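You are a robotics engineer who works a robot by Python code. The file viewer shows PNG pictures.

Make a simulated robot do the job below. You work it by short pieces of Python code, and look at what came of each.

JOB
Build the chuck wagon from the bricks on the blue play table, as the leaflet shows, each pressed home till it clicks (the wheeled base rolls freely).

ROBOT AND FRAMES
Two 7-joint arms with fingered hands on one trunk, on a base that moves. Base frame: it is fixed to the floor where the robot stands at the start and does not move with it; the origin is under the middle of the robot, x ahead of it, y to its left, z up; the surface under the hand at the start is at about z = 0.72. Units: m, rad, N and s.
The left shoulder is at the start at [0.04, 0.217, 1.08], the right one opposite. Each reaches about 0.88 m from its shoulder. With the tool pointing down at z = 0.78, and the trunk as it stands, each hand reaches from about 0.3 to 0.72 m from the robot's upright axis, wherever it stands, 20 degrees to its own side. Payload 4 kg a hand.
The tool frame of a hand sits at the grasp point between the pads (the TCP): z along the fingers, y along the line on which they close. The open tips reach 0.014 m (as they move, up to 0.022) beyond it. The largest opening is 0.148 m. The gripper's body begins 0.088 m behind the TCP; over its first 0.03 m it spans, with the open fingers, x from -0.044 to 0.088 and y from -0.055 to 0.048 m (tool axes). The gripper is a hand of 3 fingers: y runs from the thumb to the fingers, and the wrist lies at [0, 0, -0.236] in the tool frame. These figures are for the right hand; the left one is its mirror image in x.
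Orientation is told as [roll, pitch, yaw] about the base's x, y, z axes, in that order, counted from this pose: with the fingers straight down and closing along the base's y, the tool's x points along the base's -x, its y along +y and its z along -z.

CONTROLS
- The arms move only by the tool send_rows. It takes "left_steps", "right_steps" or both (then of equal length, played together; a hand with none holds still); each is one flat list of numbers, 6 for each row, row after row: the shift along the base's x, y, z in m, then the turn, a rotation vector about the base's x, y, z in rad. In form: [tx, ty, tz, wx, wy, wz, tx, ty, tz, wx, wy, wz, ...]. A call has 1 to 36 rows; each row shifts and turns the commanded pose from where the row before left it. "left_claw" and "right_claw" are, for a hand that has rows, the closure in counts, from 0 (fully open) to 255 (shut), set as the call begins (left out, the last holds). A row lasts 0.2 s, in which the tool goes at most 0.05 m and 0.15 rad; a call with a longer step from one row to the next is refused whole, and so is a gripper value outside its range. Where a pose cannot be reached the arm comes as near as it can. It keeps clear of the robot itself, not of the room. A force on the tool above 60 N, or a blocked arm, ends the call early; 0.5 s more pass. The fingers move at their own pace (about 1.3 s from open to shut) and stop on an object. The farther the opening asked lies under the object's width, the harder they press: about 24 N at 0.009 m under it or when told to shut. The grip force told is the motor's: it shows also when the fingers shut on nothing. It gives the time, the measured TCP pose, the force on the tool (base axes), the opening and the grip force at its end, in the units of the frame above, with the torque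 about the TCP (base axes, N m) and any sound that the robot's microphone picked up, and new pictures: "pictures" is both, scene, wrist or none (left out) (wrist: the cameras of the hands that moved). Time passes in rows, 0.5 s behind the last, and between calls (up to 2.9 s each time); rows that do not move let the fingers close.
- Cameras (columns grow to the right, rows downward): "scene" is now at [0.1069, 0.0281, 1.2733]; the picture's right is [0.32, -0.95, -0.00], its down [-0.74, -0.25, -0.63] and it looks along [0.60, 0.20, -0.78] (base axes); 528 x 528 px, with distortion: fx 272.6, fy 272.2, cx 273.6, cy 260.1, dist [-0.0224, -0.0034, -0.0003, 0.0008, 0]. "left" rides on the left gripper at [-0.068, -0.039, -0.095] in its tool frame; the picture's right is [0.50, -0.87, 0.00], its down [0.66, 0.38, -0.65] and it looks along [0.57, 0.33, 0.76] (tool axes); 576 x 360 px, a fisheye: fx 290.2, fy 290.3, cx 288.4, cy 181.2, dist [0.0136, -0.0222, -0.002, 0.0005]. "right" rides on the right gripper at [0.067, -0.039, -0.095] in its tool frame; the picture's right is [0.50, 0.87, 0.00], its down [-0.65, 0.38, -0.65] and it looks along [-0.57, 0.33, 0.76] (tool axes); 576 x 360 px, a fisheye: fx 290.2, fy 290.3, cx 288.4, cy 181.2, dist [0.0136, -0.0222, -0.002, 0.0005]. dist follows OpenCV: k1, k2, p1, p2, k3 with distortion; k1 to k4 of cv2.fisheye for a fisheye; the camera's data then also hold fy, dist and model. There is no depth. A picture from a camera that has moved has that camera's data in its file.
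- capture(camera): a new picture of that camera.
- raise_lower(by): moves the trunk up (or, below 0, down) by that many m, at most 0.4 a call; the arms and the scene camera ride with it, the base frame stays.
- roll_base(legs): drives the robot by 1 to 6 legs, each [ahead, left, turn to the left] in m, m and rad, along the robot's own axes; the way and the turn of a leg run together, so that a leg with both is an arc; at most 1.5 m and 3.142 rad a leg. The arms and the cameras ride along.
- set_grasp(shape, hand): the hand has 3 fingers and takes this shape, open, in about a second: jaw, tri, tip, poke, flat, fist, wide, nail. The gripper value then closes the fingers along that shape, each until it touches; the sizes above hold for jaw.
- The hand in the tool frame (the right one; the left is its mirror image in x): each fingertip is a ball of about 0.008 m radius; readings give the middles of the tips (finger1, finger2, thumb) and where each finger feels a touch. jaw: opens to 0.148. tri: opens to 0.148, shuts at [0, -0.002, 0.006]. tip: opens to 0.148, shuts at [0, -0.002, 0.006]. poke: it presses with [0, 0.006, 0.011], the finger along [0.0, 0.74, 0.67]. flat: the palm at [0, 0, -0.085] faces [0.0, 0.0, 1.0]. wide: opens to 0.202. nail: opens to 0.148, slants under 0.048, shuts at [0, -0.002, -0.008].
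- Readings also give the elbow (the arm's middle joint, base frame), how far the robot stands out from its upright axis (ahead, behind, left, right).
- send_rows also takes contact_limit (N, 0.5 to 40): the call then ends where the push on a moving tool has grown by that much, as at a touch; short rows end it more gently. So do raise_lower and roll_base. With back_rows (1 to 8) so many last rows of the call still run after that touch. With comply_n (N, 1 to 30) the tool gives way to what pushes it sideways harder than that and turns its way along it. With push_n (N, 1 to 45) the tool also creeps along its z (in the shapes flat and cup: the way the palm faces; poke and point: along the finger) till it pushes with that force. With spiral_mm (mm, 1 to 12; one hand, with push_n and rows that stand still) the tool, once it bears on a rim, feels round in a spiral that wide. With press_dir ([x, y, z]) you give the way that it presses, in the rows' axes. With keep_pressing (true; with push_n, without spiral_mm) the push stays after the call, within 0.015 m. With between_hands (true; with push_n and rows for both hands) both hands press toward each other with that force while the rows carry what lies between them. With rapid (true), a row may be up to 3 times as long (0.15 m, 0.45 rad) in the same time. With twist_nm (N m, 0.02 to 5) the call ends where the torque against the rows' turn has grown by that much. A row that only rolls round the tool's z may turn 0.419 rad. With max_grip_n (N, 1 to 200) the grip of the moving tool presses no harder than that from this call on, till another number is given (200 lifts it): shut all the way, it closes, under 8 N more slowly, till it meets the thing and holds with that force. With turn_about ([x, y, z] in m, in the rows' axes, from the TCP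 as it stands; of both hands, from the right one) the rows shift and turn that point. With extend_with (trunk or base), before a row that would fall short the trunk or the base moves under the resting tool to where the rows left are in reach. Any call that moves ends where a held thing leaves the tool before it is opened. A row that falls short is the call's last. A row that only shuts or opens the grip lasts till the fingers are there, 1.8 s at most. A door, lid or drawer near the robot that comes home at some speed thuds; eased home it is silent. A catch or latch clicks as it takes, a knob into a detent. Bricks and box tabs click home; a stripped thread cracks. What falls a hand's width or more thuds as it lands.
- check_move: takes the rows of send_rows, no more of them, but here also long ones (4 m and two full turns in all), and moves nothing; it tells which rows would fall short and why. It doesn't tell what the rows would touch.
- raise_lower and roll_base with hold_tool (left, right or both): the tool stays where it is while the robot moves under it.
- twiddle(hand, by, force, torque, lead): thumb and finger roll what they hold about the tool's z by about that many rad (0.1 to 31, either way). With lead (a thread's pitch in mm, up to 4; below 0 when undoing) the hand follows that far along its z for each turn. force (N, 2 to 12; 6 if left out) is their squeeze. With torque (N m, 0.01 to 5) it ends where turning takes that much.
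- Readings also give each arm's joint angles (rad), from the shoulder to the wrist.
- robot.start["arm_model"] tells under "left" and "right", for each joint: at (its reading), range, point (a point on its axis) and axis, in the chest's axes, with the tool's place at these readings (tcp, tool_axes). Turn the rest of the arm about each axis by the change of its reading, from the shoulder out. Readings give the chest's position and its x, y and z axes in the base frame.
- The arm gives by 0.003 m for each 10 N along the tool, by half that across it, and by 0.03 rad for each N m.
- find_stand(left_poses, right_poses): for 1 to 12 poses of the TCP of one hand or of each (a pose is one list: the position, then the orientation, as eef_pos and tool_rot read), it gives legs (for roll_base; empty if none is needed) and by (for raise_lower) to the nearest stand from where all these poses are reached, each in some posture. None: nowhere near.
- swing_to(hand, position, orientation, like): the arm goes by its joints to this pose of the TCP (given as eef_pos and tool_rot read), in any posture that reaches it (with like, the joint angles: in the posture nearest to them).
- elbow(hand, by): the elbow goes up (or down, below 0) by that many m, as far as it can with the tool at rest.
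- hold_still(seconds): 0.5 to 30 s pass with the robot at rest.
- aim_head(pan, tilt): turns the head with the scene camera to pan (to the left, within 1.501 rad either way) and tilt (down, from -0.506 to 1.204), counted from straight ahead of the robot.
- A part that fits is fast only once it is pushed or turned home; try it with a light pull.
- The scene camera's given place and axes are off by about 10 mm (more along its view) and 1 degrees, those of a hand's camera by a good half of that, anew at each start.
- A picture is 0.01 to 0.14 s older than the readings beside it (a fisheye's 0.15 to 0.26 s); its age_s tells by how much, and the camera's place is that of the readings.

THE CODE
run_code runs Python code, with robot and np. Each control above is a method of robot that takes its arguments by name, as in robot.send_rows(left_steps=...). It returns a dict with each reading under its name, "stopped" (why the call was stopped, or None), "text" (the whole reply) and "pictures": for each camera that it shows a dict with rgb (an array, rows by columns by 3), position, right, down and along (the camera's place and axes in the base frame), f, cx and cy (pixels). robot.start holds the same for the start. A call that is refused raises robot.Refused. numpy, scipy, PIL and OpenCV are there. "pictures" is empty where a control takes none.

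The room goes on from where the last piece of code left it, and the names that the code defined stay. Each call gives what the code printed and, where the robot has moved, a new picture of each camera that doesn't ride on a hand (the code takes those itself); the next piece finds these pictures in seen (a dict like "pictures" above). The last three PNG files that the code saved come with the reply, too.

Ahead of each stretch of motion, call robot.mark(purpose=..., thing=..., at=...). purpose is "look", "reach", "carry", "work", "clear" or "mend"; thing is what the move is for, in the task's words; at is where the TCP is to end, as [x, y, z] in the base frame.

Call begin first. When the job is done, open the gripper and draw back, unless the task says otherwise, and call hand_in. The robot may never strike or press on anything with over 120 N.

Request:
begin()

```text
The code runs in /workdir/runs/start0.
t: 0.0
left_eef_pos: [0.4031, 0.2103, 1.0259]
left_tool_rot: [-0.001, 0.001, 0.001]
left_wrist_force: [-1.0, 0.9, -0.4]
left_ft_torque: [-0.03, 0.0, 0.01]
left_opening: 0.148
left_gripper_force: 0.0
left_shape: jaw
left_fingertips: [[-0.0706, 0.0407, 0.0061], [0.0711, 0.0406, 0.0061], [0.0003, -0.0818, 0.0059]]
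left_joint angles: [1.976, 0.799, -1.473, 2.016, -1.946, 2.241, -1.096]
left_elbow: [0.295, 0.4606, 1.1908]
right_eef_pos: [0.4279, -0.1435, 0.9707]
right_tool_rot: [-0.001, 0.002, -0.001]
right_wrist_force: [-0.3, -0.5, -0.9]
right_ft_torque: [-0.02, 0.01, -0.01]
right_opening: 0.1479
right_gripper_force: 0.1
right_shape: jaw
right_fingertips: [[0.0707, 0.0413, 0.0061], [-0.0706, 0.0407, 0.0062], [-0.0003, -0.0816, 0.0057]]
right_joint angles: [1.737, 0.618, -1.354, 1.974, -2.136, 2.26, 2.155]
right_elbow: [0.3484, -0.4054, 1.1398]
trunk travel left (down, up): [-0.25, 0.256]
robot x, y, heading: [-0.0003, -0.0019, -0.002]
stands out: [0.511, 0.276, 0.525, 0.472]
chest position: [0.0031, 0.0011, 1.0801]
chest axes: [[1.0, 0.0, -0.0043], [0.0, 1.0, -0.0003], [0.0043, 0.0003, 1.0]]
head pan, tilt: [0.328, 0.885]
at 0 s; pictures: scene
```

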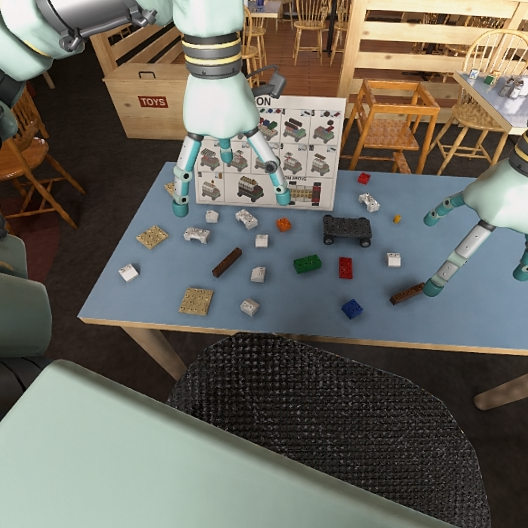

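```python
import cv2, os, json
from PIL import Image
print(robot.start.keys())
print(robot.start['arm_model'])
print(robot.start['text'])
P={}
for c in ['scene','left','right']:
    r=robot.capture(camera=c)
    print(r.keys())
    p=r['pictures'][c]
    P[c]=p
    print({k:v for k,v in p.items() if k!='rgb'})
    im=Image.fromarray(p['rgb']); im.resize((im.width*2,im.height*2),Image.LANCZOS).save(f'{c}0.png')
print(os.getcwd(), os.listdir('.'))
```

```text
dict_keys(['stopped', 'text', 't', 'left_eef_pos', 'left_tool_rot', 'left_wrist_force', 'left_ft_torque', 'left_opening', 'left_gripper_force', 'left_shape', 'left_fingertips', 'left_joint angles', 'left_elbow', 'right_eef_pos', 'right_tool_rot', 'right_wrist_force', 'right_ft_torque', 'right_opening', 'right_gripper_force', 'right_shape', 'right_fingertips', 'right_joint angles', 'right_elbow', 'trunk travel left (down, up)', 'robot x, y, heading', 'stands out', 'chest position', 'chest axes', 'head pan, tilt', 'pictures', 'arm_model'])
{'left': {'at': [1.97519, 0.80006, -1.47271, 2.01551, -1.94691, 2.24048, -1.09607], 'range': [[-1.15192, 2.96706], [-0.40143, 2.56563], [-2.56563, 2.56563], [0.03491, 2.51327], [-2.86234, 2.86234], [-2.86234, 2.86234], [-3.00197, 3.00197]], 'point': [[0.0353, 0.1461, 0.001], [0.0353, 0.2162, 0.001], [0.1054, 0.2948, 0.0314], [0.2873, 0.4574, 0.1135], [0.3376, 0.3848, 0.1452], [0.3908, 0.2082, 0.1863], [0.3912, 0.2082, 0.1313]], 'axis': [[0.0, -1.0, -0.0003], [-0.3974, -0.0003, 0.9176], [-0.6393, -0.7173, -0.2771], [0.46, -0.0679, -0.8853], [-0.2813, 0.9346, -0.2178], [0.3914, 0.7703, 0.5034], [-0.0086, 0.0001, 1.0]], 'slides': [False, False, False, False, False, False, False], 'tcp': [0.3928, 0.2082, -0.0493], 'tool_axes': [[-1.0, -0.0001, -0.0086], [-0.0001, 1.0, -0.0001], [0.0086,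 -0.0001, -1.0]]}, 'right': {'at': [1.73678, 0.61697, -1.35507, 1.97379, -2.13593, 2.25968, 2.15601], 'range': [[-1.15192, 2.96706], [-0.40143, 2.56563], [-2.56563, 2.56563], [0.03491, 2.51327], [-2.86234, 2.86234], [-2.86234, 2.86234], [-3.00197, 3.00197]], 'point': [[0.0353, -0.1468, 0.0009], [0.0353, -0.2169, 0.0009], [0.1234, -0.2803, 0.016], [0.3445, -0.4043, 0.0605], [0.3875, -0.3256, 0.0883], [0.4184, -0.1443, 0.1314], [0.4188, -0.1443, 0.0764]], 'axis': [[0.0, -1.0, -0.0003], [0.1694, 0.0003, -0.9855], [0.8038, -0.5787, 0.138], [-0.2876, -0.1749, 0.9416], [0.1638, 0.9597, 0.2283], [-0.4747, 0.722, -0.5034], [0.0076, 0.0006, -1.0]], 'slides': [False, False, False, False, False, False, False], 'tcp': [0.4202, -0.1442, -0.1043], 'tool_axes': [[-1.0, -0.0004, -0.0076], [-0.0004, 1.0, 0.0006], [0.0076, 0.0006, -1.0]]}}
t: 0.0
left_eef_pos: [0.4031, 0.2103, 1.0259]
left_tool_rot: [-0.001, 0.001, 0.001]
left_wrist_force: [-1.0, 0.9, -0.4]
left_ft_torque: [-0.03, 0.0, 0.01]
left_opening: 0.148
left_gripper_force: 0.0
left_shape: jaw
left_fingertips: [[-0.0706, 0.0407, 0.0061], [0.0711, 0.0406, 0.0061], [0.0003, -0.0818, 0.0059]]
left_joint angles: [1.976, 0.799, -1.473, 2.016, -1.946, 2.241, -1.096]
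left_elbow: [0.295, 0.4606, 1.1908]
right_eef_pos: [0.4279, -0.1435, 0.9707]
right_tool_rot: [-0.001, 0.002, -0.001]
right_wrist_force: [-0.3, -0.5, -0.9]
right_ft_torque: [-0.02, 0.01, -0.01]
right_opening: 0.1479
right_gripper_force: 0.1
right_shape: jaw
right_fingertips: [[0.0707, 0.0413, 0.0061], [-0.0706, 0.0407, 0.0062], [-0.0003, -0.0816, 0.0057]]
right_joint angles: [1.737, 0.618, -1.354, 1.974, -2.136, 2.26, 2.155]
right_elbow: [0.3484, -0.4054, 1.1398]
trunk travel left (down, up): [-0.25, 0.256]
robot x, y, heading: [-0.0003, -0.0019, -0.002]
stands out: [0.511, 0.276, 0.525, 0.472]
chest position: [0.0031, 0.0011, 1.0801]
chest axes: [[1.0, 0.0, -0.0043], [0.0, 1.0, -0.0003], [0.0043, 0.0003, 1.0]]
head pan, tilt: [0.328, 0.885]
dict_keys(['stopped', 'text', 'taken', 'pictures'])
{'position': array([0.1069, 0.0281, 1.2733]), 'right': array([ 0.3223, -0.9466, -0.0011]), 'down': array([-0.7353, -0.2496, -0.6301]), 'along': array([ 0.5962,  0.2039, -0.7765]), 'f': 272.6, 'cx': 273.6, 'cy': 260.1, 'fy': 272.2, 'dist': array([-0.0224, -0.0034, -0.0003,  0.0008,  0.    ]), 'model': 'radial', 'age_s': 0.018}
dict_keys(['stopped', 'text', 'taken', 'pictures'])
{'position': array([0.4711, 0.1694, 1.1197]), 'right': array([-4.996e-01, -8.663e-01,  4.000e-04]), 'down': array([-0.6555,  0.3783,  0.6536]), 'along': array([-0.5663,  0.3263, -0.7568]), 'f': 290.2, 'cx': 288.4, 'cy': 181.2, 'fy': 290.3, 'dist': array([ 0.0136, -0.0222, -0.002 ,  0.0005]), 'model': 'fisheye', 'age_s': 0.192}
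dict_keys(['stopped', 'text', 'taken', 'pictures'])
{'position': array([ 0.3626, -0.1823,  1.0655]), 'right': array([-5.004e-01,  8.657e-01,  4.000e-04]), 'down': array([0.656 , 0.3789, 0.6527]), 'along': array([ 0.565 ,  0.3269, -0.7576]), 'f': 290.2, 'cx': 288.4, 'cy': 181.2, 'fy': 290.3, 'dist': array([ 0.0136, -0.0222, -0.002 ,  0.0005]), 'model': 'fisheye', 'age_s': 0.195}
/workdir/runs/start0 ['now.json', '.link', 'left0.png', '.new', '.mark', '.shown', 'right0.png', 'scene0.png', 'printed.txt', 'pics']
at 0 s; pictures: scene0.png, left0.png, right0.png
```

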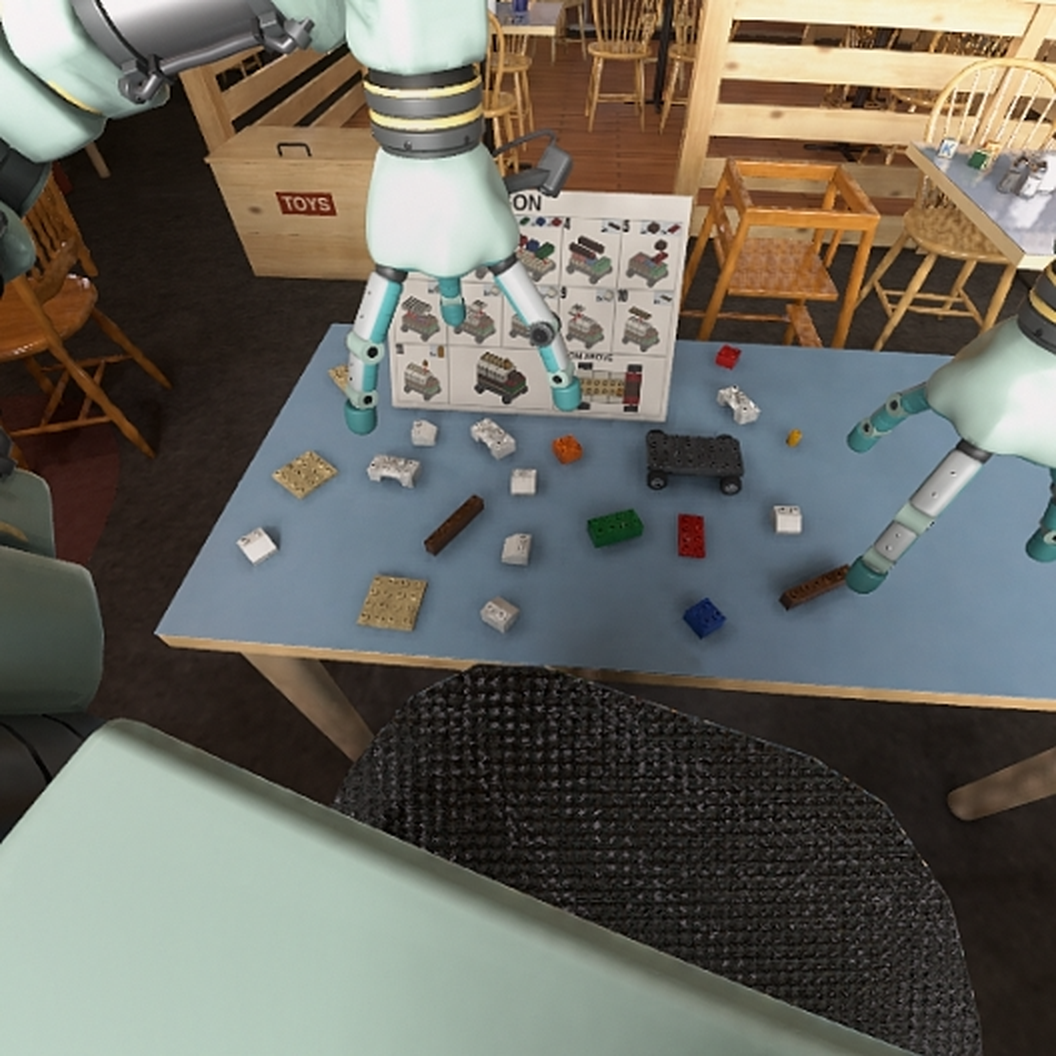

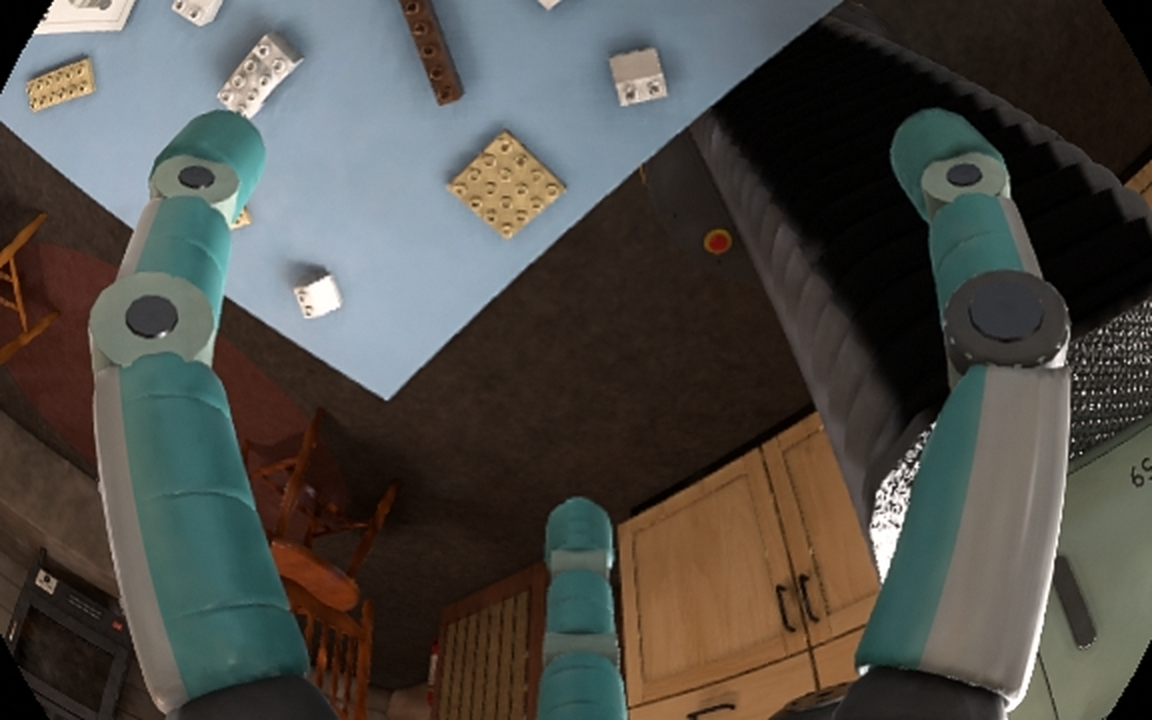

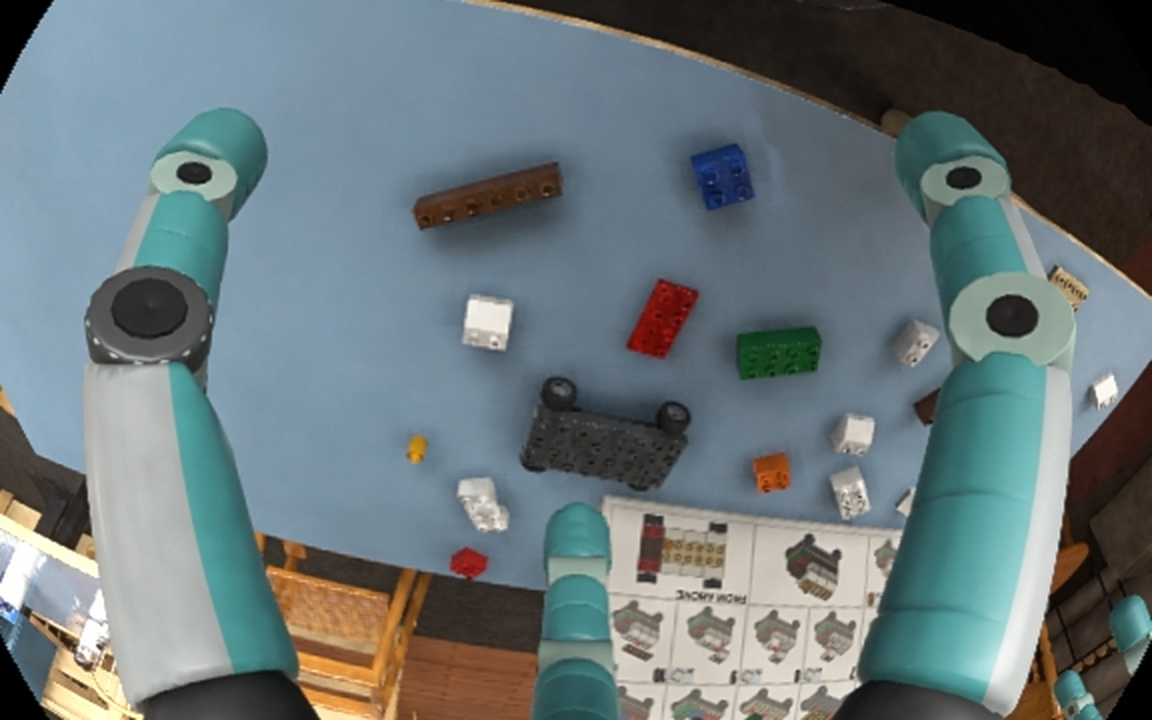

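```python
lib = r'''
import numpy as np, cv2
from PIL import Image, ImageDraw
from scipy.spatial.transform import Rotation as Rot
R0=np.array([[-1,0,0],[0,1,0],[0,0,-1.]])
def rpy2R(rpy): return Rot.from_euler('xyz',rpy).as_matrix()@R0
def R2rpy(R): return Rot.from_matrix(R@R0.T).as_euler('xyz')
def camR(p):
    M=np.array([p['right'],p['down'],p['along']]).T
    U,S,Vt=np.linalg.svd(M); return U@Vt
def proj(p,X):
    X=np.atleast_2d(np.asarray(X,float)); c=(X-p['position'])@camR(p)
    d=np.asarray(p['dist'])
    if p['model']=='fisheye':
        r=np.hypot(c[:,0],c[:,1])+1e-12; th=np.arctan2(r,c[:,2])
        td=th*(1+d[0]*th**2+d[1]*th**4+d[2]*th**6+d[3]*th**8)
        x=c[:,0]/r*td; y=c[:,1]/r*td
    else:
        a=c[:,0]/c[:,2]; b=c[:,1]/c[:,2]; r2=a*a+b*b
        k=1+d[0]*r2+d[1]*r2**2+d[4]*r2**3
        x=a*k+2*d[2]*a*b+d[3]*(r2+2*a*a); y=b*k+d[2]*(r2+2*b*b)+2*d[3]*a*b
    return np.stack([p['f']*x+p['cx'],p['fy']*y+p['cy']],1)
def rays(p,uv):
    uv=np.atleast_2d(np.asarray(uv,float)); d=np.asarray(p['dist'])
    x=(uv[:,0]-p['cx'])/p['f']; y=(uv[:,1]-p['cy'])/p['fy']
    if p['model']=='fisheye':
        td=np.hypot(x,y)+1e-12; th=td.copy()
        for i in range(20):
            f=th*(1+d[0]*th**2+d[1]*th**4+d[2]*th**6+d[3]*th**8)-td
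            g=1+3*d[0]*th**2+5*d[1]*th**4+7*d[2]*th**6+9*d[3]*th**8
            th=th-f/g
        c=np.stack([x/td*np.sin(th),y/td*np.sin(th),np.cos(th)],1)
    else:
        K=np.array([[p['f'],0,p['cx']],[0,p['fy'],p['cy']],[0,0,1]])
        u=cv2.undistortPoints(uv.reshape(-1,1,2),K,d).reshape(-1,2)
        c=np.c_[u,np.ones(len(u))]; c/=np.linalg.norm(c,axis=1)[:,None]
    return c@camR(p).T
def onz(p,uv,z):
    r=rays(p,uv); t=(z-p['position'][2])/r[:,2]
    return p['position']+r*t[:,None]
def tri(obs):
    A=np.zeros((3,3)); b=np.zeros(3)
    for p,uv in obs:
        r=rays(p,uv)[0]; M=np.eye(3)-np.outer(r,r); A+=M; b+=M@p['position']
    X=np.linalg.solve(A,b)
    return X,[np.round(proj(p,X)[0]-uv,1) for p,uv in obs]
def warp(p,origin,ex,ey,w,h,res,interp=cv2.INTER_CUBIC,img=None):
    # picture of the plane origin+ex*col*res+ey*row*res
    c,r=np.meshgrid(np.arange(w),np.arange(h))
    X=np.asarray(origin)+c.reshape(-1,1)*res*np.asarray(ex)+r.reshape(-1,1)*res*np.asarray(ey)
    uv=proj(p,X).astype(np.float32)
    return cv2.remap(p['rgb'] if img is None else img,uv[:,0].reshape(h,w),uv[:,1].reshape(h,w),interp)
def crop(p,x0,y0,x1,y1,s,name=None,gamma=1.0):
    a=p['rgb'] if isinstance(p,dict) else p
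    a=a[y0:y1,x0:x1]
    if gamma!=1: a=(255*(a/255.)**gamma).astype(np.uint8)
    im=Image.fromarray(a).resize(((x1-x0)*s,(y1-y0)*s),Image.LANCZOS)
    if name: im.save(name)
    return im
'''
open('lib.py','w').write(lib); exec(lib)
np.set_printoptions(precision=4,suppress=True,linewidth=150)
S0=P['scene']
pts={'tl corner near':(79,317),'corner far left':(166,162),'leaf bl':(196,203),'leaf br':(333,210),'wagon':(347,227),'green':(307,263),'redplate':(346,268),'blue':(352,308),'brownR':(407,293),'brownL':(227,262),'tan44a':(196,301),'tan44b':(152,237),'tan26':(171,188),'orange':(283,224),'yellow':(397,219),'red22':(364,178),'archR':(369,202),'archM':(246,218),'archL':(197,234),'s1':(212,216),'s2':(262,240),'s3':(258,274),'s4':(250,307),'s5':(128,272),'s6':(394,259),'edge':(527,348),'faredge':(470,177)}
for k,v in pts.items(): print(k,onz(S0,v,0.72)[0])
print(tri([(S0,(352,308)),(P['right'],(361.5,89))]))
print(tri([(S0,(397,219)),(P['right'],(208.5,225))]))
print(tri([(S0,(196,301)),(P['left'],(253.5,92))]))
print(tri([(S0,(79,317)),(P['left'],(193.5,199.5))]))
print(tri([(S0,(333,210)),(P['right'],(302,248))]))
crop(S0,180,80,360,220,6,'a.png')
crop(P['right'],290,230,460,360,6).rotate(180).save('b.png')
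```

```text
tl corner near [0.2323 0.5376 0.72  ]
corner far left [0.8497 0.7064 0.72  ]
leaf bl [0.6733 0.481  0.72  ]
leaf br [0.7786 0.0645 0.72  ]
wagon [0.7175 0.0116 0.72  ]
green [0.5504 0.0883 0.72  ]
redplate [ 0.5665 -0.0102  0.72  ]
blue [ 0.4554 -0.0423  0.72  ]
brownR [ 0.5381 -0.1611  0.72  ]
brownL [0.4867 0.2862 0.72  ]
tan44a [0.3567 0.3054 0.72  ]
tan44b [0.5009 0.526  0.72  ]
tan26 [0.7163 0.6    0.72  ]
orange [0.6697 0.1913 0.72  ]
yellow [ 0.8004 -0.125   0.72  ]
red22 [ 0.9811 -0.0055  0.72  ]
archR [ 0.8539 -0.0364  0.72  ]
archM [0.659 0.304 0.72 ]
archL [0.5523 0.4105 0.72  ]
s1 [0.6344 0.4048 0.72  ]
s2 [0.5896 0.2272 0.72  ]
s3 [0.4765 0.196  0.72  ]
s4 [0.3828 0.18   0.72  ]
s5 [0.3755 0.5118 0.72  ]
s6 [ 0.637  -0.1253  0.72  ]
edge [ 0.4768 -0.4097  0.72  ]
faredge [ 1.1132 -0.3616  0.72  ]
(array([ 0.4341, -0.0403,  0.7486]), [array([0.5, 1.5]), array([0.2, 2.8])])
(array([ 0.7533, -0.1151,  0.7532]), [array([-0.3,  1.2]), array([-0.6,  1.9])])
(array([0.3517, 0.2976, 0.7314]), [array([0.8, 0.2]), array([-0.9,  1. ])])
(array([0.2298, 0.5251, 0.7296]), [array([1.1, 0.6]), array([-0.9,  1. ])])
(array([0.7372, 0.0621, 0.7469]), [array([-0.4,  1.9]), array([-0.8,  2.9])])
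at 0 s; pictures: a.png, b.png
```

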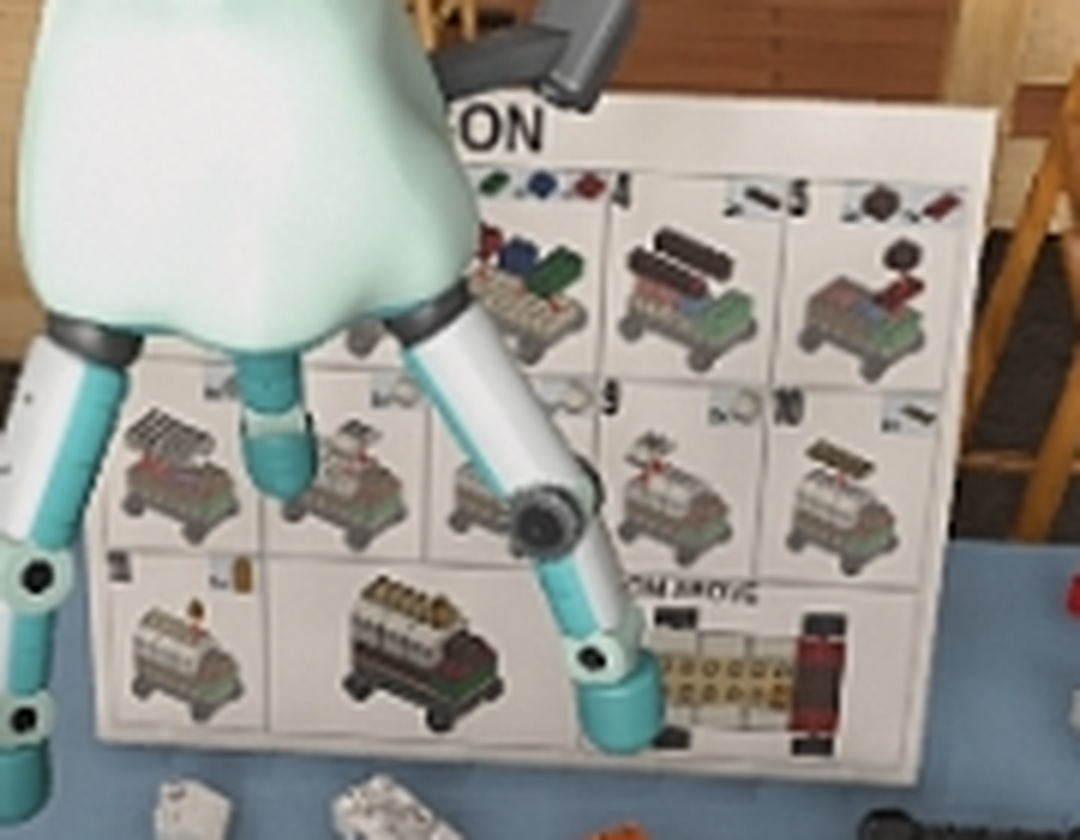

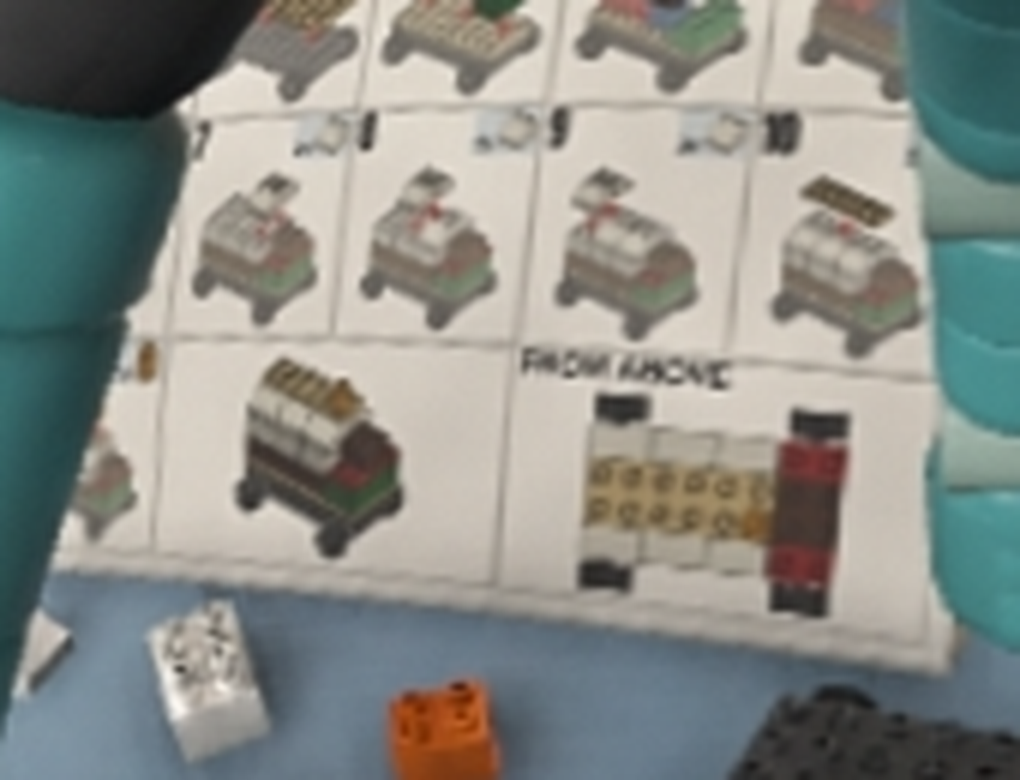

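```python
PR=P['right']; PL=P['left']
# leaflet grid points: scene crop (x0=180,y0=80,s=6), right crop rotated
def sc(x,y): return (180+(x+.5)/6-.5,80+(y+.5)/6-.5)
def rc(x,y): return (460-(x+.5)/6-.5,360-(y+.5)/6-.5)
for n,a,b in [('br',sc(916,782),rc(945,668)),('9/10 bottom',sc(757,575),rc(728,355)),('9/10 top',sc(768,383),rc(755,108)),('8/9 top',sc(600,372),rc(545,103)),('wheel',sc(812,745),rc(798,603)),('yellow11',sc(242,575),rc(147,360))]:
    print(n,tri([(S0,a),(PR,b)]))
for pose in [[0.93,-0.005,0.75,0,0,0],[0.78,-0.12,0.75,0,0,0],[0.83,-0.035,0.75,0,0,0]]:
    r=robot.find_stand(right_poses=[pose]); print(pose,r['text'])
for pose in [[0.70,0.585,0.75,0,0,0],[0.62,0.40,0.75,0,0,0]]:
    r=robot.find_stand(left_poses=[pose]); print(pose,r['text'])
crop(PL,300,0,576,360,3,'a.png',gamma=0.55)
crop(S0,100,300,528,528,2,'b.png',gamma=0.55)
```

```text
br (array([0.741 , 0.0645, 0.7436]), [array([-0.4,  1.9]), array([-0.8,  2.8])])
9/10 bottom (array([0.7649, 0.1587, 0.8237]), [array([-0.6,  2.2]), array([-1.,  3.])])
9/10 top (array([0.8058, 0.1715, 0.8954]), [array([-0.9,  2.4]), array([-1.3,  3. ])])
8/9 top (array([0.7845, 0.2445, 0.8982]), [array([-0.8,  2.7]), array([-1.2,  3.2])])
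wheel (array([0.7362, 0.1168, 0.7555]), [array([-0.4,  2.1]), array([-0.8,  3.1])])
yellow11 (array([0.6955, 0.3927, 0.8175]), [array([-0.3,  2.3]), array([-0.7,  2.7])])
[0.93, -0.005, 0.75, 0, 0, 0] legs: [[0.225, -0.225, 0.0], [0.0, 0.0, 1.571]]
by: -0.2
[0.78, -0.12, 0.75, 0, 0, 0] legs: [[0.15, 0.0, 0.0], [0.0, 0.0, 0.524]]
by: -0.2
[0.83, -0.035, 0.75, 0, 0, 0] legs: [[0.15, 0.0, 0.0], [0.0, 0.0, 1.047]]
by: -0.2
[0.7, 0.585, 0.75, 0, 0, 0] legs: [[0.075, 0.225, 0.0], [0.0, 0.0, -0.524]]
by: -0.2
[0.62, 0.4, 0.75, 0, 0, 0] legs: [[0.075, 0.0, 0.0], [0.0, 0.0, -0.262]]
by: 0.0
at 0 s; pictures: scene, a.png, b.png
```

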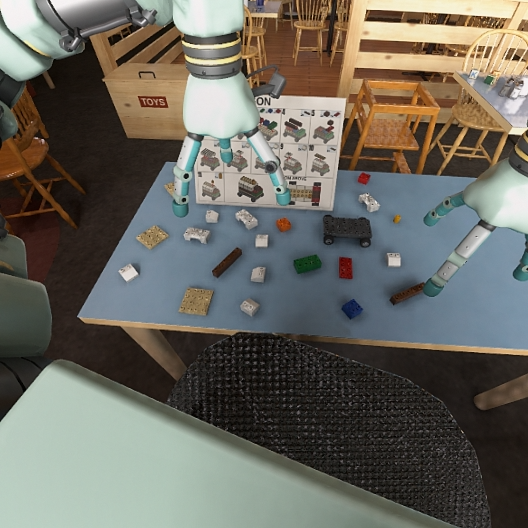

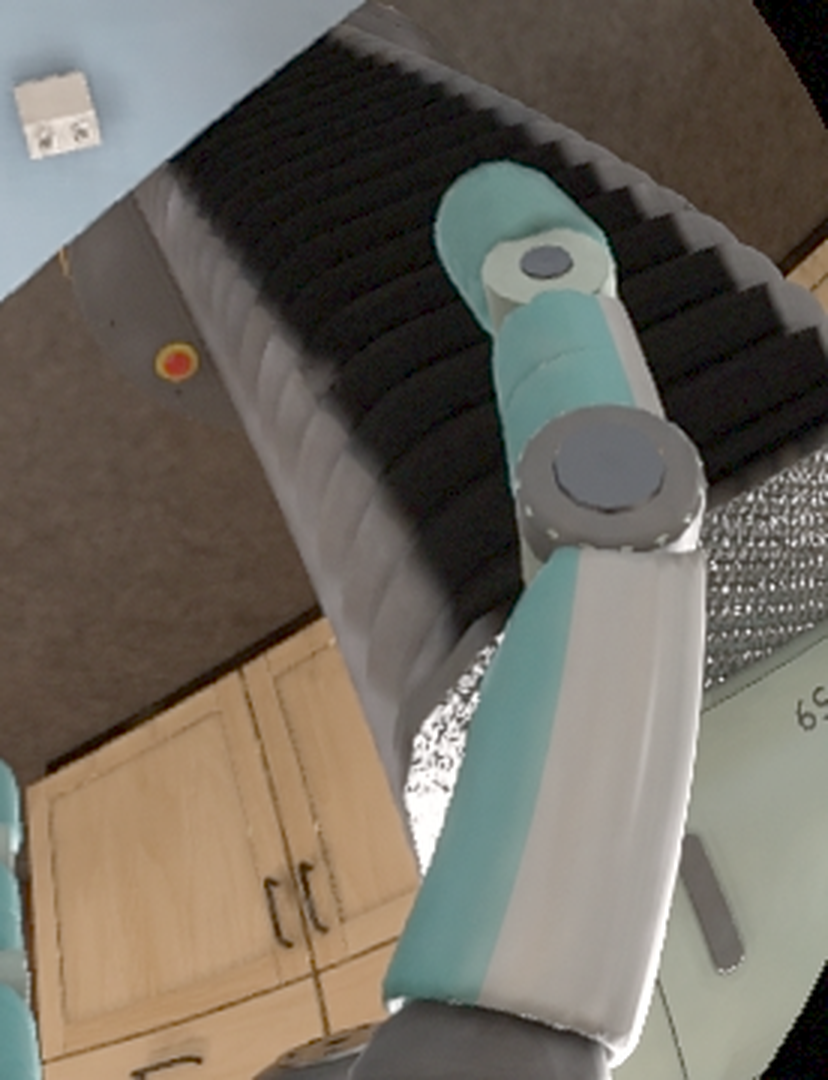

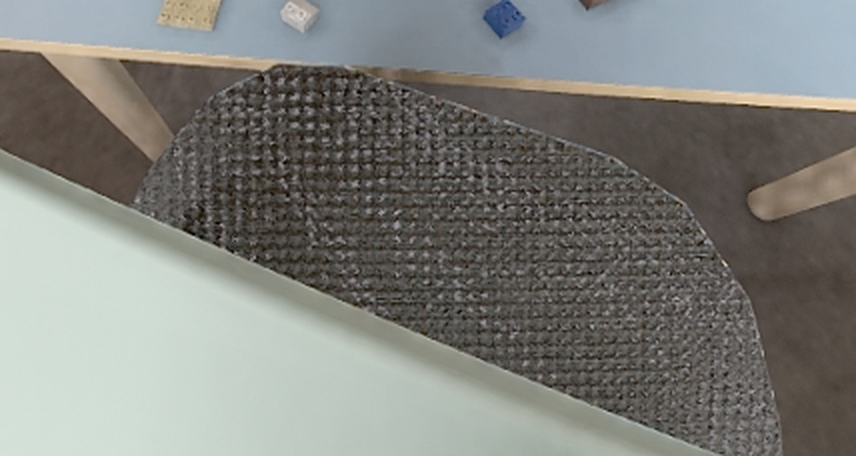

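```python
for z in [0.85,0.88,0.9,0.92,0.95,1.0]:
    print(z,onz(S0,[(280,334),(340,354),(400,376),(470,440),(490,520),(200,355),(168,400)],z)[:,:2].round(3).tolist())
    print('    ',onz(PL,[(300+710/3,510/3),(300+825/3,450/3),(300+500/3,630/3),(300+410/3,780/3)],z)[:,:2].round(3).tolist())
# hand camera mounts
CAM={}
for h in ['left','right']:
    R=rpy2R(robot.start[h+'_tool_rot']); t=np.array(robot.start[h+'_eef_pos'])
    CAM[h]=(R.T@(P[h]['position']-t),R.T@camR(P[h])); print(CAM[h])
print(open('now.json').read()[:600]); print(os.listdir('pics'))
import inspect
print([m for m in dir(robot) if not m.startswith('_')])
```

```text
0.85 [[0.287, 0.079], [0.286, -0.02], [0.281, -0.112], [0.225, -0.205], [0.145, -0.222], [0.213, 0.187], [0.141, 0.199]]
     [[0.092, -0.068], [0.087, -0.17], [0.078, 0.074], [-0.039, 0.142]]
0.88 [[0.274, 0.075], [0.273, -0.017], [0.269, -0.102], [0.216, -0.189], [0.142, -0.205], [0.206, 0.175], [0.138, 0.187]]
     [[0.134, -0.042], [0.13, -0.132], [0.122, 0.084], [0.017, 0.145]]
0.9 [[0.266, 0.073], [0.265, -0.015], [0.26, -0.095], [0.211, -0.178], [0.141, -0.193], [0.201, 0.168], [0.137, 0.179]]
     [[0.163, -0.024], [0.158, -0.107], [0.151, 0.091], [0.055, 0.147]]
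0.92 [[0.257, 0.071], [0.256, -0.012], [0.252, -0.089], [0.205, -0.167], [0.139, -0.181], [0.196, 0.16], [0.135, 0.171]]
     [[0.191, -0.006], [0.187, -0.082], [0.18, 0.098], [0.093, 0.149]]
0.95 [[0.245, 0.067], [0.243, -0.009], [0.24, -0.079], [0.197, -0.15], [0.136, -0.163], [0.188, 0.149], [0.133, 0.159]]
     [[0.233, 0.02], [0.229, -0.044], [0.224, 0.109], [0.15, 0.152]]
1.0 [[0.223, 0.061], [0.222, -0.003], [0.219, -0.062], [0.183, -0.123], [0.132, -0.134], [0.176, 0.13], [0.129, 0.138]]
     [[0.303, 0.064], [0.301, 0.019], [0.297, 0.127], [0.245, 0.157]]
(array([-0.0679, -0.0411, -0.0938]), array([[ 0.5005,  0.6558,  0.5653],
       [-0.8658,  0.3783,  0.3276],
       [ 0.001 , -0.6533,  0.7571]]))
(array([ 0.0655, -0.039 , -0.0946]), array([[ 0.5013, -0.6543, -0.5662],
       [ 0.8653,  0.3789,  0.3282],
       [-0.0002, -0.6544,  0.7561]]))
{"scene": "pics/010_scene"}
['001_scene.png', '004_right.png', '004_right.json', '000_scene.png', '010_scene.png', '000_left.json', '000_left.png', '003_left.json', '002_scene.png', '000_scene.json', '000_right.png', '010_scene.json', '002_scene.json', '003_left.png', '001_scene.json', '000_right.json']
['Refused', 'start']
at 0 s; pictures: none, as the robot has not moved
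```

```python
import time
print(open('pics/004_right.json').read())
for z in [0.72,0.73]:
    e=onz(S0,[(79,317),(150,323),(220,329),(400,339),(527,348)],z); print(e[:,:2])
    c=np.polyfit(e[:,1],e[:,0],1); print(np.degrees(np.arctan(-c[0])),c[1]*np.cos(np.arctan(c[0])))
r=robot.check_move(right_steps=[0.1,0.1,0,0,-0.3,0]); print(r['text'])
r=robot.check_move(right_steps=[0.28,-0.07,-0.22,0,0,0]); print(r['text'])
r=robot.check_move(right_steps=[0.24,-0.07,-0.22,0,0,0]); print(r['text'])
r=robot.check_move(right_steps=[0.22,-0.07,-0.22,0,0,0]); print(r['text']); print(r.keys())
```

```text
{"position": [0.3626, -0.1823, 1.0655], "right": [-0.5004, 0.8657, 0.0004], "down": [0.656, 0.3789, 0.6527], "along": [0.565, 0.3269, -0.7576], "f": 290.2, "cx": 288.4, "cy": 181.2, "fy": 290.3, "dist": [0.0136, -0.0222, -0.002, 0.0005], "model": "fisheye", "age_s": 0.195}
[[ 0.2323  0.5376]
 [ 0.2735  0.3748]
 [ 0.3113  0.2215]
 [ 0.4132 -0.1507]
 [ 0.4768 -0.4097]]
14.589763125705852 0.3593160778160117
[[ 0.2301  0.5284]
 [ 0.2705  0.3686]
 [ 0.3077  0.218 ]
 [ 0.4077 -0.1475]
 [ 0.4701 -0.4018]]
14.589763125705861 0.35481969494388077
every row is in reach
right fingertips at the last pose, as now bent (base frame): [[0.461, -0.003, 0.945], [0.597, -0.003, 0.987], [0.529, -0.126, 0.966]]
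right hand would fall short: row 1 (row 1: the arm is stretched; short by 0.033 m and 0.0 rad; no clear posture reaches the last pose from here; it does with the base 0.1 m ahead and 0.0 to the left; it does with the tool turned by [0.0, -0.524, 0.0] rad about the base axes; with extend_with the robot looks for a place from which the rows are in reach)
right fingertips at the last pose, as now bent (base frame): [[0.636, -0.173, 0.746], [0.778, -0.173, 0.746], [0.708, -0.296, 0.746]]
every row is in reach
right fingertips at the last pose, as now bent (base frame): [[0.596, -0.173, 0.746], [0.738, -0.173, 0.746], [0.668, -0.296, 0.746]]
every row is in reach
right fingertips at the last pose, as now bent (base frame): [[0.576, -0.173, 0.746], [0.718, -0.173, 0.746], [0.648, -0.296, 0.746]]
dict_keys(['stopped', 'text', 'every row is in reach', 'right fingertips at the last pose, as now bent (base frame)', 'pictures'])
at 0 s; pictures: scene
```

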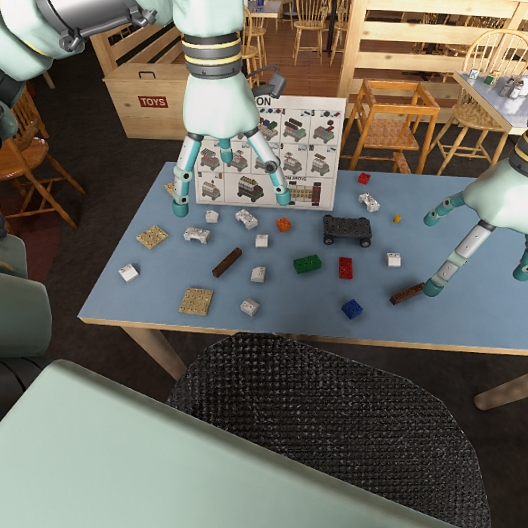

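```python
lib2 = r'''
TH=np.radians(14.6)
RT=Rot.from_euler('z',TH).as_matrix()
def W(u,v,z): return RT@np.array([u,v,z])
def UV(X): return np.asarray(X)@RT
def Rz(a): return Rot.from_euler('z',a,degrees=True).as_matrix()
def Ry(a): return Rot.from_euler('y',a,degrees=True).as_matrix()
def Rx(a): return Rot.from_euler('x',a,degrees=True).as_matrix()
def Rdown(yaw): return RT@Rz(yaw)@R0      # yaw counted in the table's frame
def upd(r):
    for k,v in r.items():
        if k not in('pictures',): ST[k]=v
    return r
def pose(h): return np.array(ST[h+'_eef_pos']),rpy2R(ST[h+'_tool_rot'])
def tyaw(R): 
    M=RT.T@R@R0.T; return np.degrees(np.arctan2(M[1,0],M[0,0]))
def show(h=None,r=None):
    for hh in ([h] if h else ['left','right']):
        p,R=pose(hh); e=np.degrees(Rot.from_matrix(RT.T@R@R0.T).as_euler('xyz'))
        print(hh,'uvz',UV(p),'rpy',e.round(2),'F',ST[hh+'_wrist_force'],'T',ST[hh+'_ft_torque'],'open',ST[hh+'_opening'],'grip',ST[hh+'_gripper_force'],'j',ST[hh+'_joint angles'])
        print('    tips',ST[hh+'_fingertips'],{k:v for k,v in (r or {}).items() if 'touch' in k or 'sound' in k or 'heard' in k})
    print('t',ST['t'],'stopped',ST['stopped'])
def path_rows(p0,Ra,pts,Rb,vmax=0.035,wmax=0.12,n=None,rv=None,rspan=(0,1),rad=0.04):
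    # rounded polyline p0->pts, eased; the turn is spread over the part rspan of the way
    Q=[np.array(p0,float)]+[np.array(q,float) for q in pts]
    D=[Q[0]]
    for i in range(1,len(Q)-1):
        a,b,c=Q[i-1],Q[i],Q[i+1]
        la,lc=np.linalg.norm(a-b),np.linalg.norm(c-b)
        if la<1e-6 or lc<1e-6: continue
        A=b+(a-b)/la*min(rad,la*0.5); C=b+(c-b)/lc*min(rad,lc*0.5)
        for t in np.linspace(0,1,12): D.append((1-t)**2*A+2*t*(1-t)*b+t*t*C)
    D.append(Q[-1]); D=np.array(D)
    s=np.r_[0,np.cumsum(np.linalg.norm(np.diff(D,axis=0),axis=1))]; L=s[-1]
    if rv is None: rv=Rot.from_matrix(Rb@Ra.T).as_rotvec()
    ang=np.linalg.norm(rv)
    def prof(n):
        w=np.minimum(1,np.minimum(np.arange(1,n+1),np.arange(n,0,-1))/2.5); return np.r_[0,np.cumsum(w)/w.sum()]
    def make(n):
        f=prof(n)
        X=np.stack([np.interp(f*L,s,D[:,k]) for k in range(3)],1) if L>1e-9 else np.tile(D[0],(n+1,1))
        g=np.clip((f-rspan[0])/(rspan[1]-rspan[0]),0,1)
        return np.c_[np.diff(X,axis=0),np.diff(g)[:,None]*rv]
    if n is None:
        n=1
        while True:
            r=make(n)
            if np.linalg.norm(r[:,:3],axis=1).max()<=vmax and np.linalg.norm(r[:,3:],axis=1).max()<=wmax: break
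            n+=1
    return make(n)
def yawrv(Ra,Rb,long=False):
    rv=Rot.from_matrix(Rb@Ra.T).as_rotvec()
    if long: a=np.linalg.norm(rv); rv=rv/a*(a-2*np.pi)
    return rv
def plan(h,pts,R=None,**k):
    p,Ra=pose(h); return path_rows(p,Ra,pts,Ra if R is None else R,**k)
def send(rows,claw=None,**k):
    # rows: {hand: array}
    n=max(len(v) for v in rows.values())
    rows={h:np.r_[v,np.zeros((n-len(v),6))] for h,v in rows.items()}
    for i in range(0,n,36):
        a={h+'_steps':[float(x) for x in v[i:i+36].ravel()] for h,v in rows.items()}
        if claw: a.update({h+'_claw':int(c) for h,c in claw.items()})
        r=upd(robot.send_rows(**a,**k))
        if r['stopped']: print('STOPPED',r['stopped']); break
    return r
def check(rows):
    n=max(len(v) for v in rows.values())
    out={}
    for h,v in rows.items():
        if len(v)>36:
            if len(v)%2: v=np.r_[v,np.zeros((1,6))]
            v=v[0::2]+v[1::2]
        r=robot.check_move(**{h+'_steps':[float(x) for x in v.ravel()]}); out[h]=r['text'].split('\n')[0]
    print(out); return all('every row' in t for t in out.values())
def cap(c,n=1):
    ps=[robot.capture(camera=c)['pictures'][c] for i in range(n)]
    p=dict(ps[-1]); 
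    if n>1: p['rgb']=np.clip(np.mean([q['rgb'].astype(float) for q in ps],0)+.5,0,255).astype(np.uint8)
    p['cam']=c; p['st']=dict(ST); p['id']=len(PICS); PICS.append(p); return p
def save(p,name,s=2,gamma=1.0,flip=False):
    im=crop(p,0,0,p['rgb'].shape[1],p['rgb'].shape[0],s,gamma=gamma)
    (im.rotate(180) if flip else im).save(name)
'''
open('lib2.py','w').write(lib2); exec(lib2)
ST={}; PICS=[]; upd(robot.start)
for c in ['scene','left','right']:
    P[c]['cam']=c; P[c]['st']=dict(ST); P[c]['id']=len(PICS); PICS.append(P[c])
robot.mark(purpose='reach',thing='the blue play table',at=[0.52,-0.02,0.97])
r=upd(robot.roll_base(legs=[[0.07,0.0,0.257]]))
print(r['text'])
robot.mark(purpose='look',thing='the bricks on the blue play table',at=[0.52,-0.02,0.97])
r=upd(robot.aim_head(pan=0.0,tilt=0.9))
show()
S1=cap('scene',2); R1=cap('right',2); L1=cap('left',2)
save(S1,'a.png'); save(R1,'b.png'); save(L1,'c.png')
```

```text
t: 1.7
left_eef_pos: [0.4067, 0.3132, 1.0247]
left_tool_rot: [-0.003, 0.004, 0.255]
left_wrist_force: [0.5, -0.1, -0.2]
left_ft_torque: [0.02, -0.02, 0.01]
left_opening: 0.148
left_gripper_force: 0.1
left_shape: jaw
left_fingertips: [[-0.0706, 0.0407, 0.0061], [0.0711, 0.0406, 0.0061], [0.0003, -0.0818, 0.0059]]
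left_joint angles: [1.974, 0.799, -1.475, 2.012, -1.948, 2.239, -1.098]
left_elbow: [0.2399, 0.5268, 1.189]
right_eef_pos: [0.5225, -0.0213, 0.971]
right_tool_rot: [-0.002, 0.002, 0.256]
right_wrist_force: [-0.1, -0.3, -0.4]
right_ft_torque: [0.0, 0.01, -0.02]
right_opening: 0.1479
right_gripper_force: 0.0
right_shape: jaw
right_fingertips: [[0.0707, 0.0413, 0.0061], [-0.0706, 0.0407, 0.0062], [-0.0003, -0.0816, 0.0057]]
right_joint angles: [1.737, 0.616, -1.356, 1.97, -2.136, 2.26, 2.154]
right_elbow: [0.5122, -0.2934, 1.1413]
trunk travel left (down, up): [-0.25, 0.256]
robot x, y, heading: [0.0712, 0.0076, 0.256]
stands out: [0.513, 0.276, 0.525, 0.471]
chest position: [0.0749, 0.0107, 1.079]
chest axes: [[0.9675, 0.2528, -0.0053], [-0.2528, 0.9675, -0.0007], [0.005, 0.002, 1.0]]
head pan, tilt: [0.328, 0.885]
left uvz [0.4712 0.1997 1.0251] rpy [-0.17  0.11  0.01] F [0.2, -0.6, 1.1] T [0.0, 0.01, -0.01] open 0.148 grip 0.1 j [1.974, 0.799, -1.473, 2.014, -1.946, 2.241, -1.098]
    tips [[-0.0706, 0.0407, 0.0061], [0.0711, 0.0406, 0.0061], [0.0003, -0.0818, 0.0059]] {}
right uvz [ 0.4992 -0.1533  0.972 ] rpy [-0.    0.06  0.07] F [0.4, 1.2, 0.5] T [0.01, 0.0, 0.0] open 0.1479 grip 0.0 j [1.737, 0.616, -1.356, 1.97, -2.136, 2.26, 2.154]
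    tips [[0.0707, 0.0413, 0.0061], [-0.0706, 0.0407, 0.0062], [-0.0003, -0.0816, 0.0057]] {}
t 2.9 stopped None
at 3 s; pictures: scene, a.png, b.png, c.png
```

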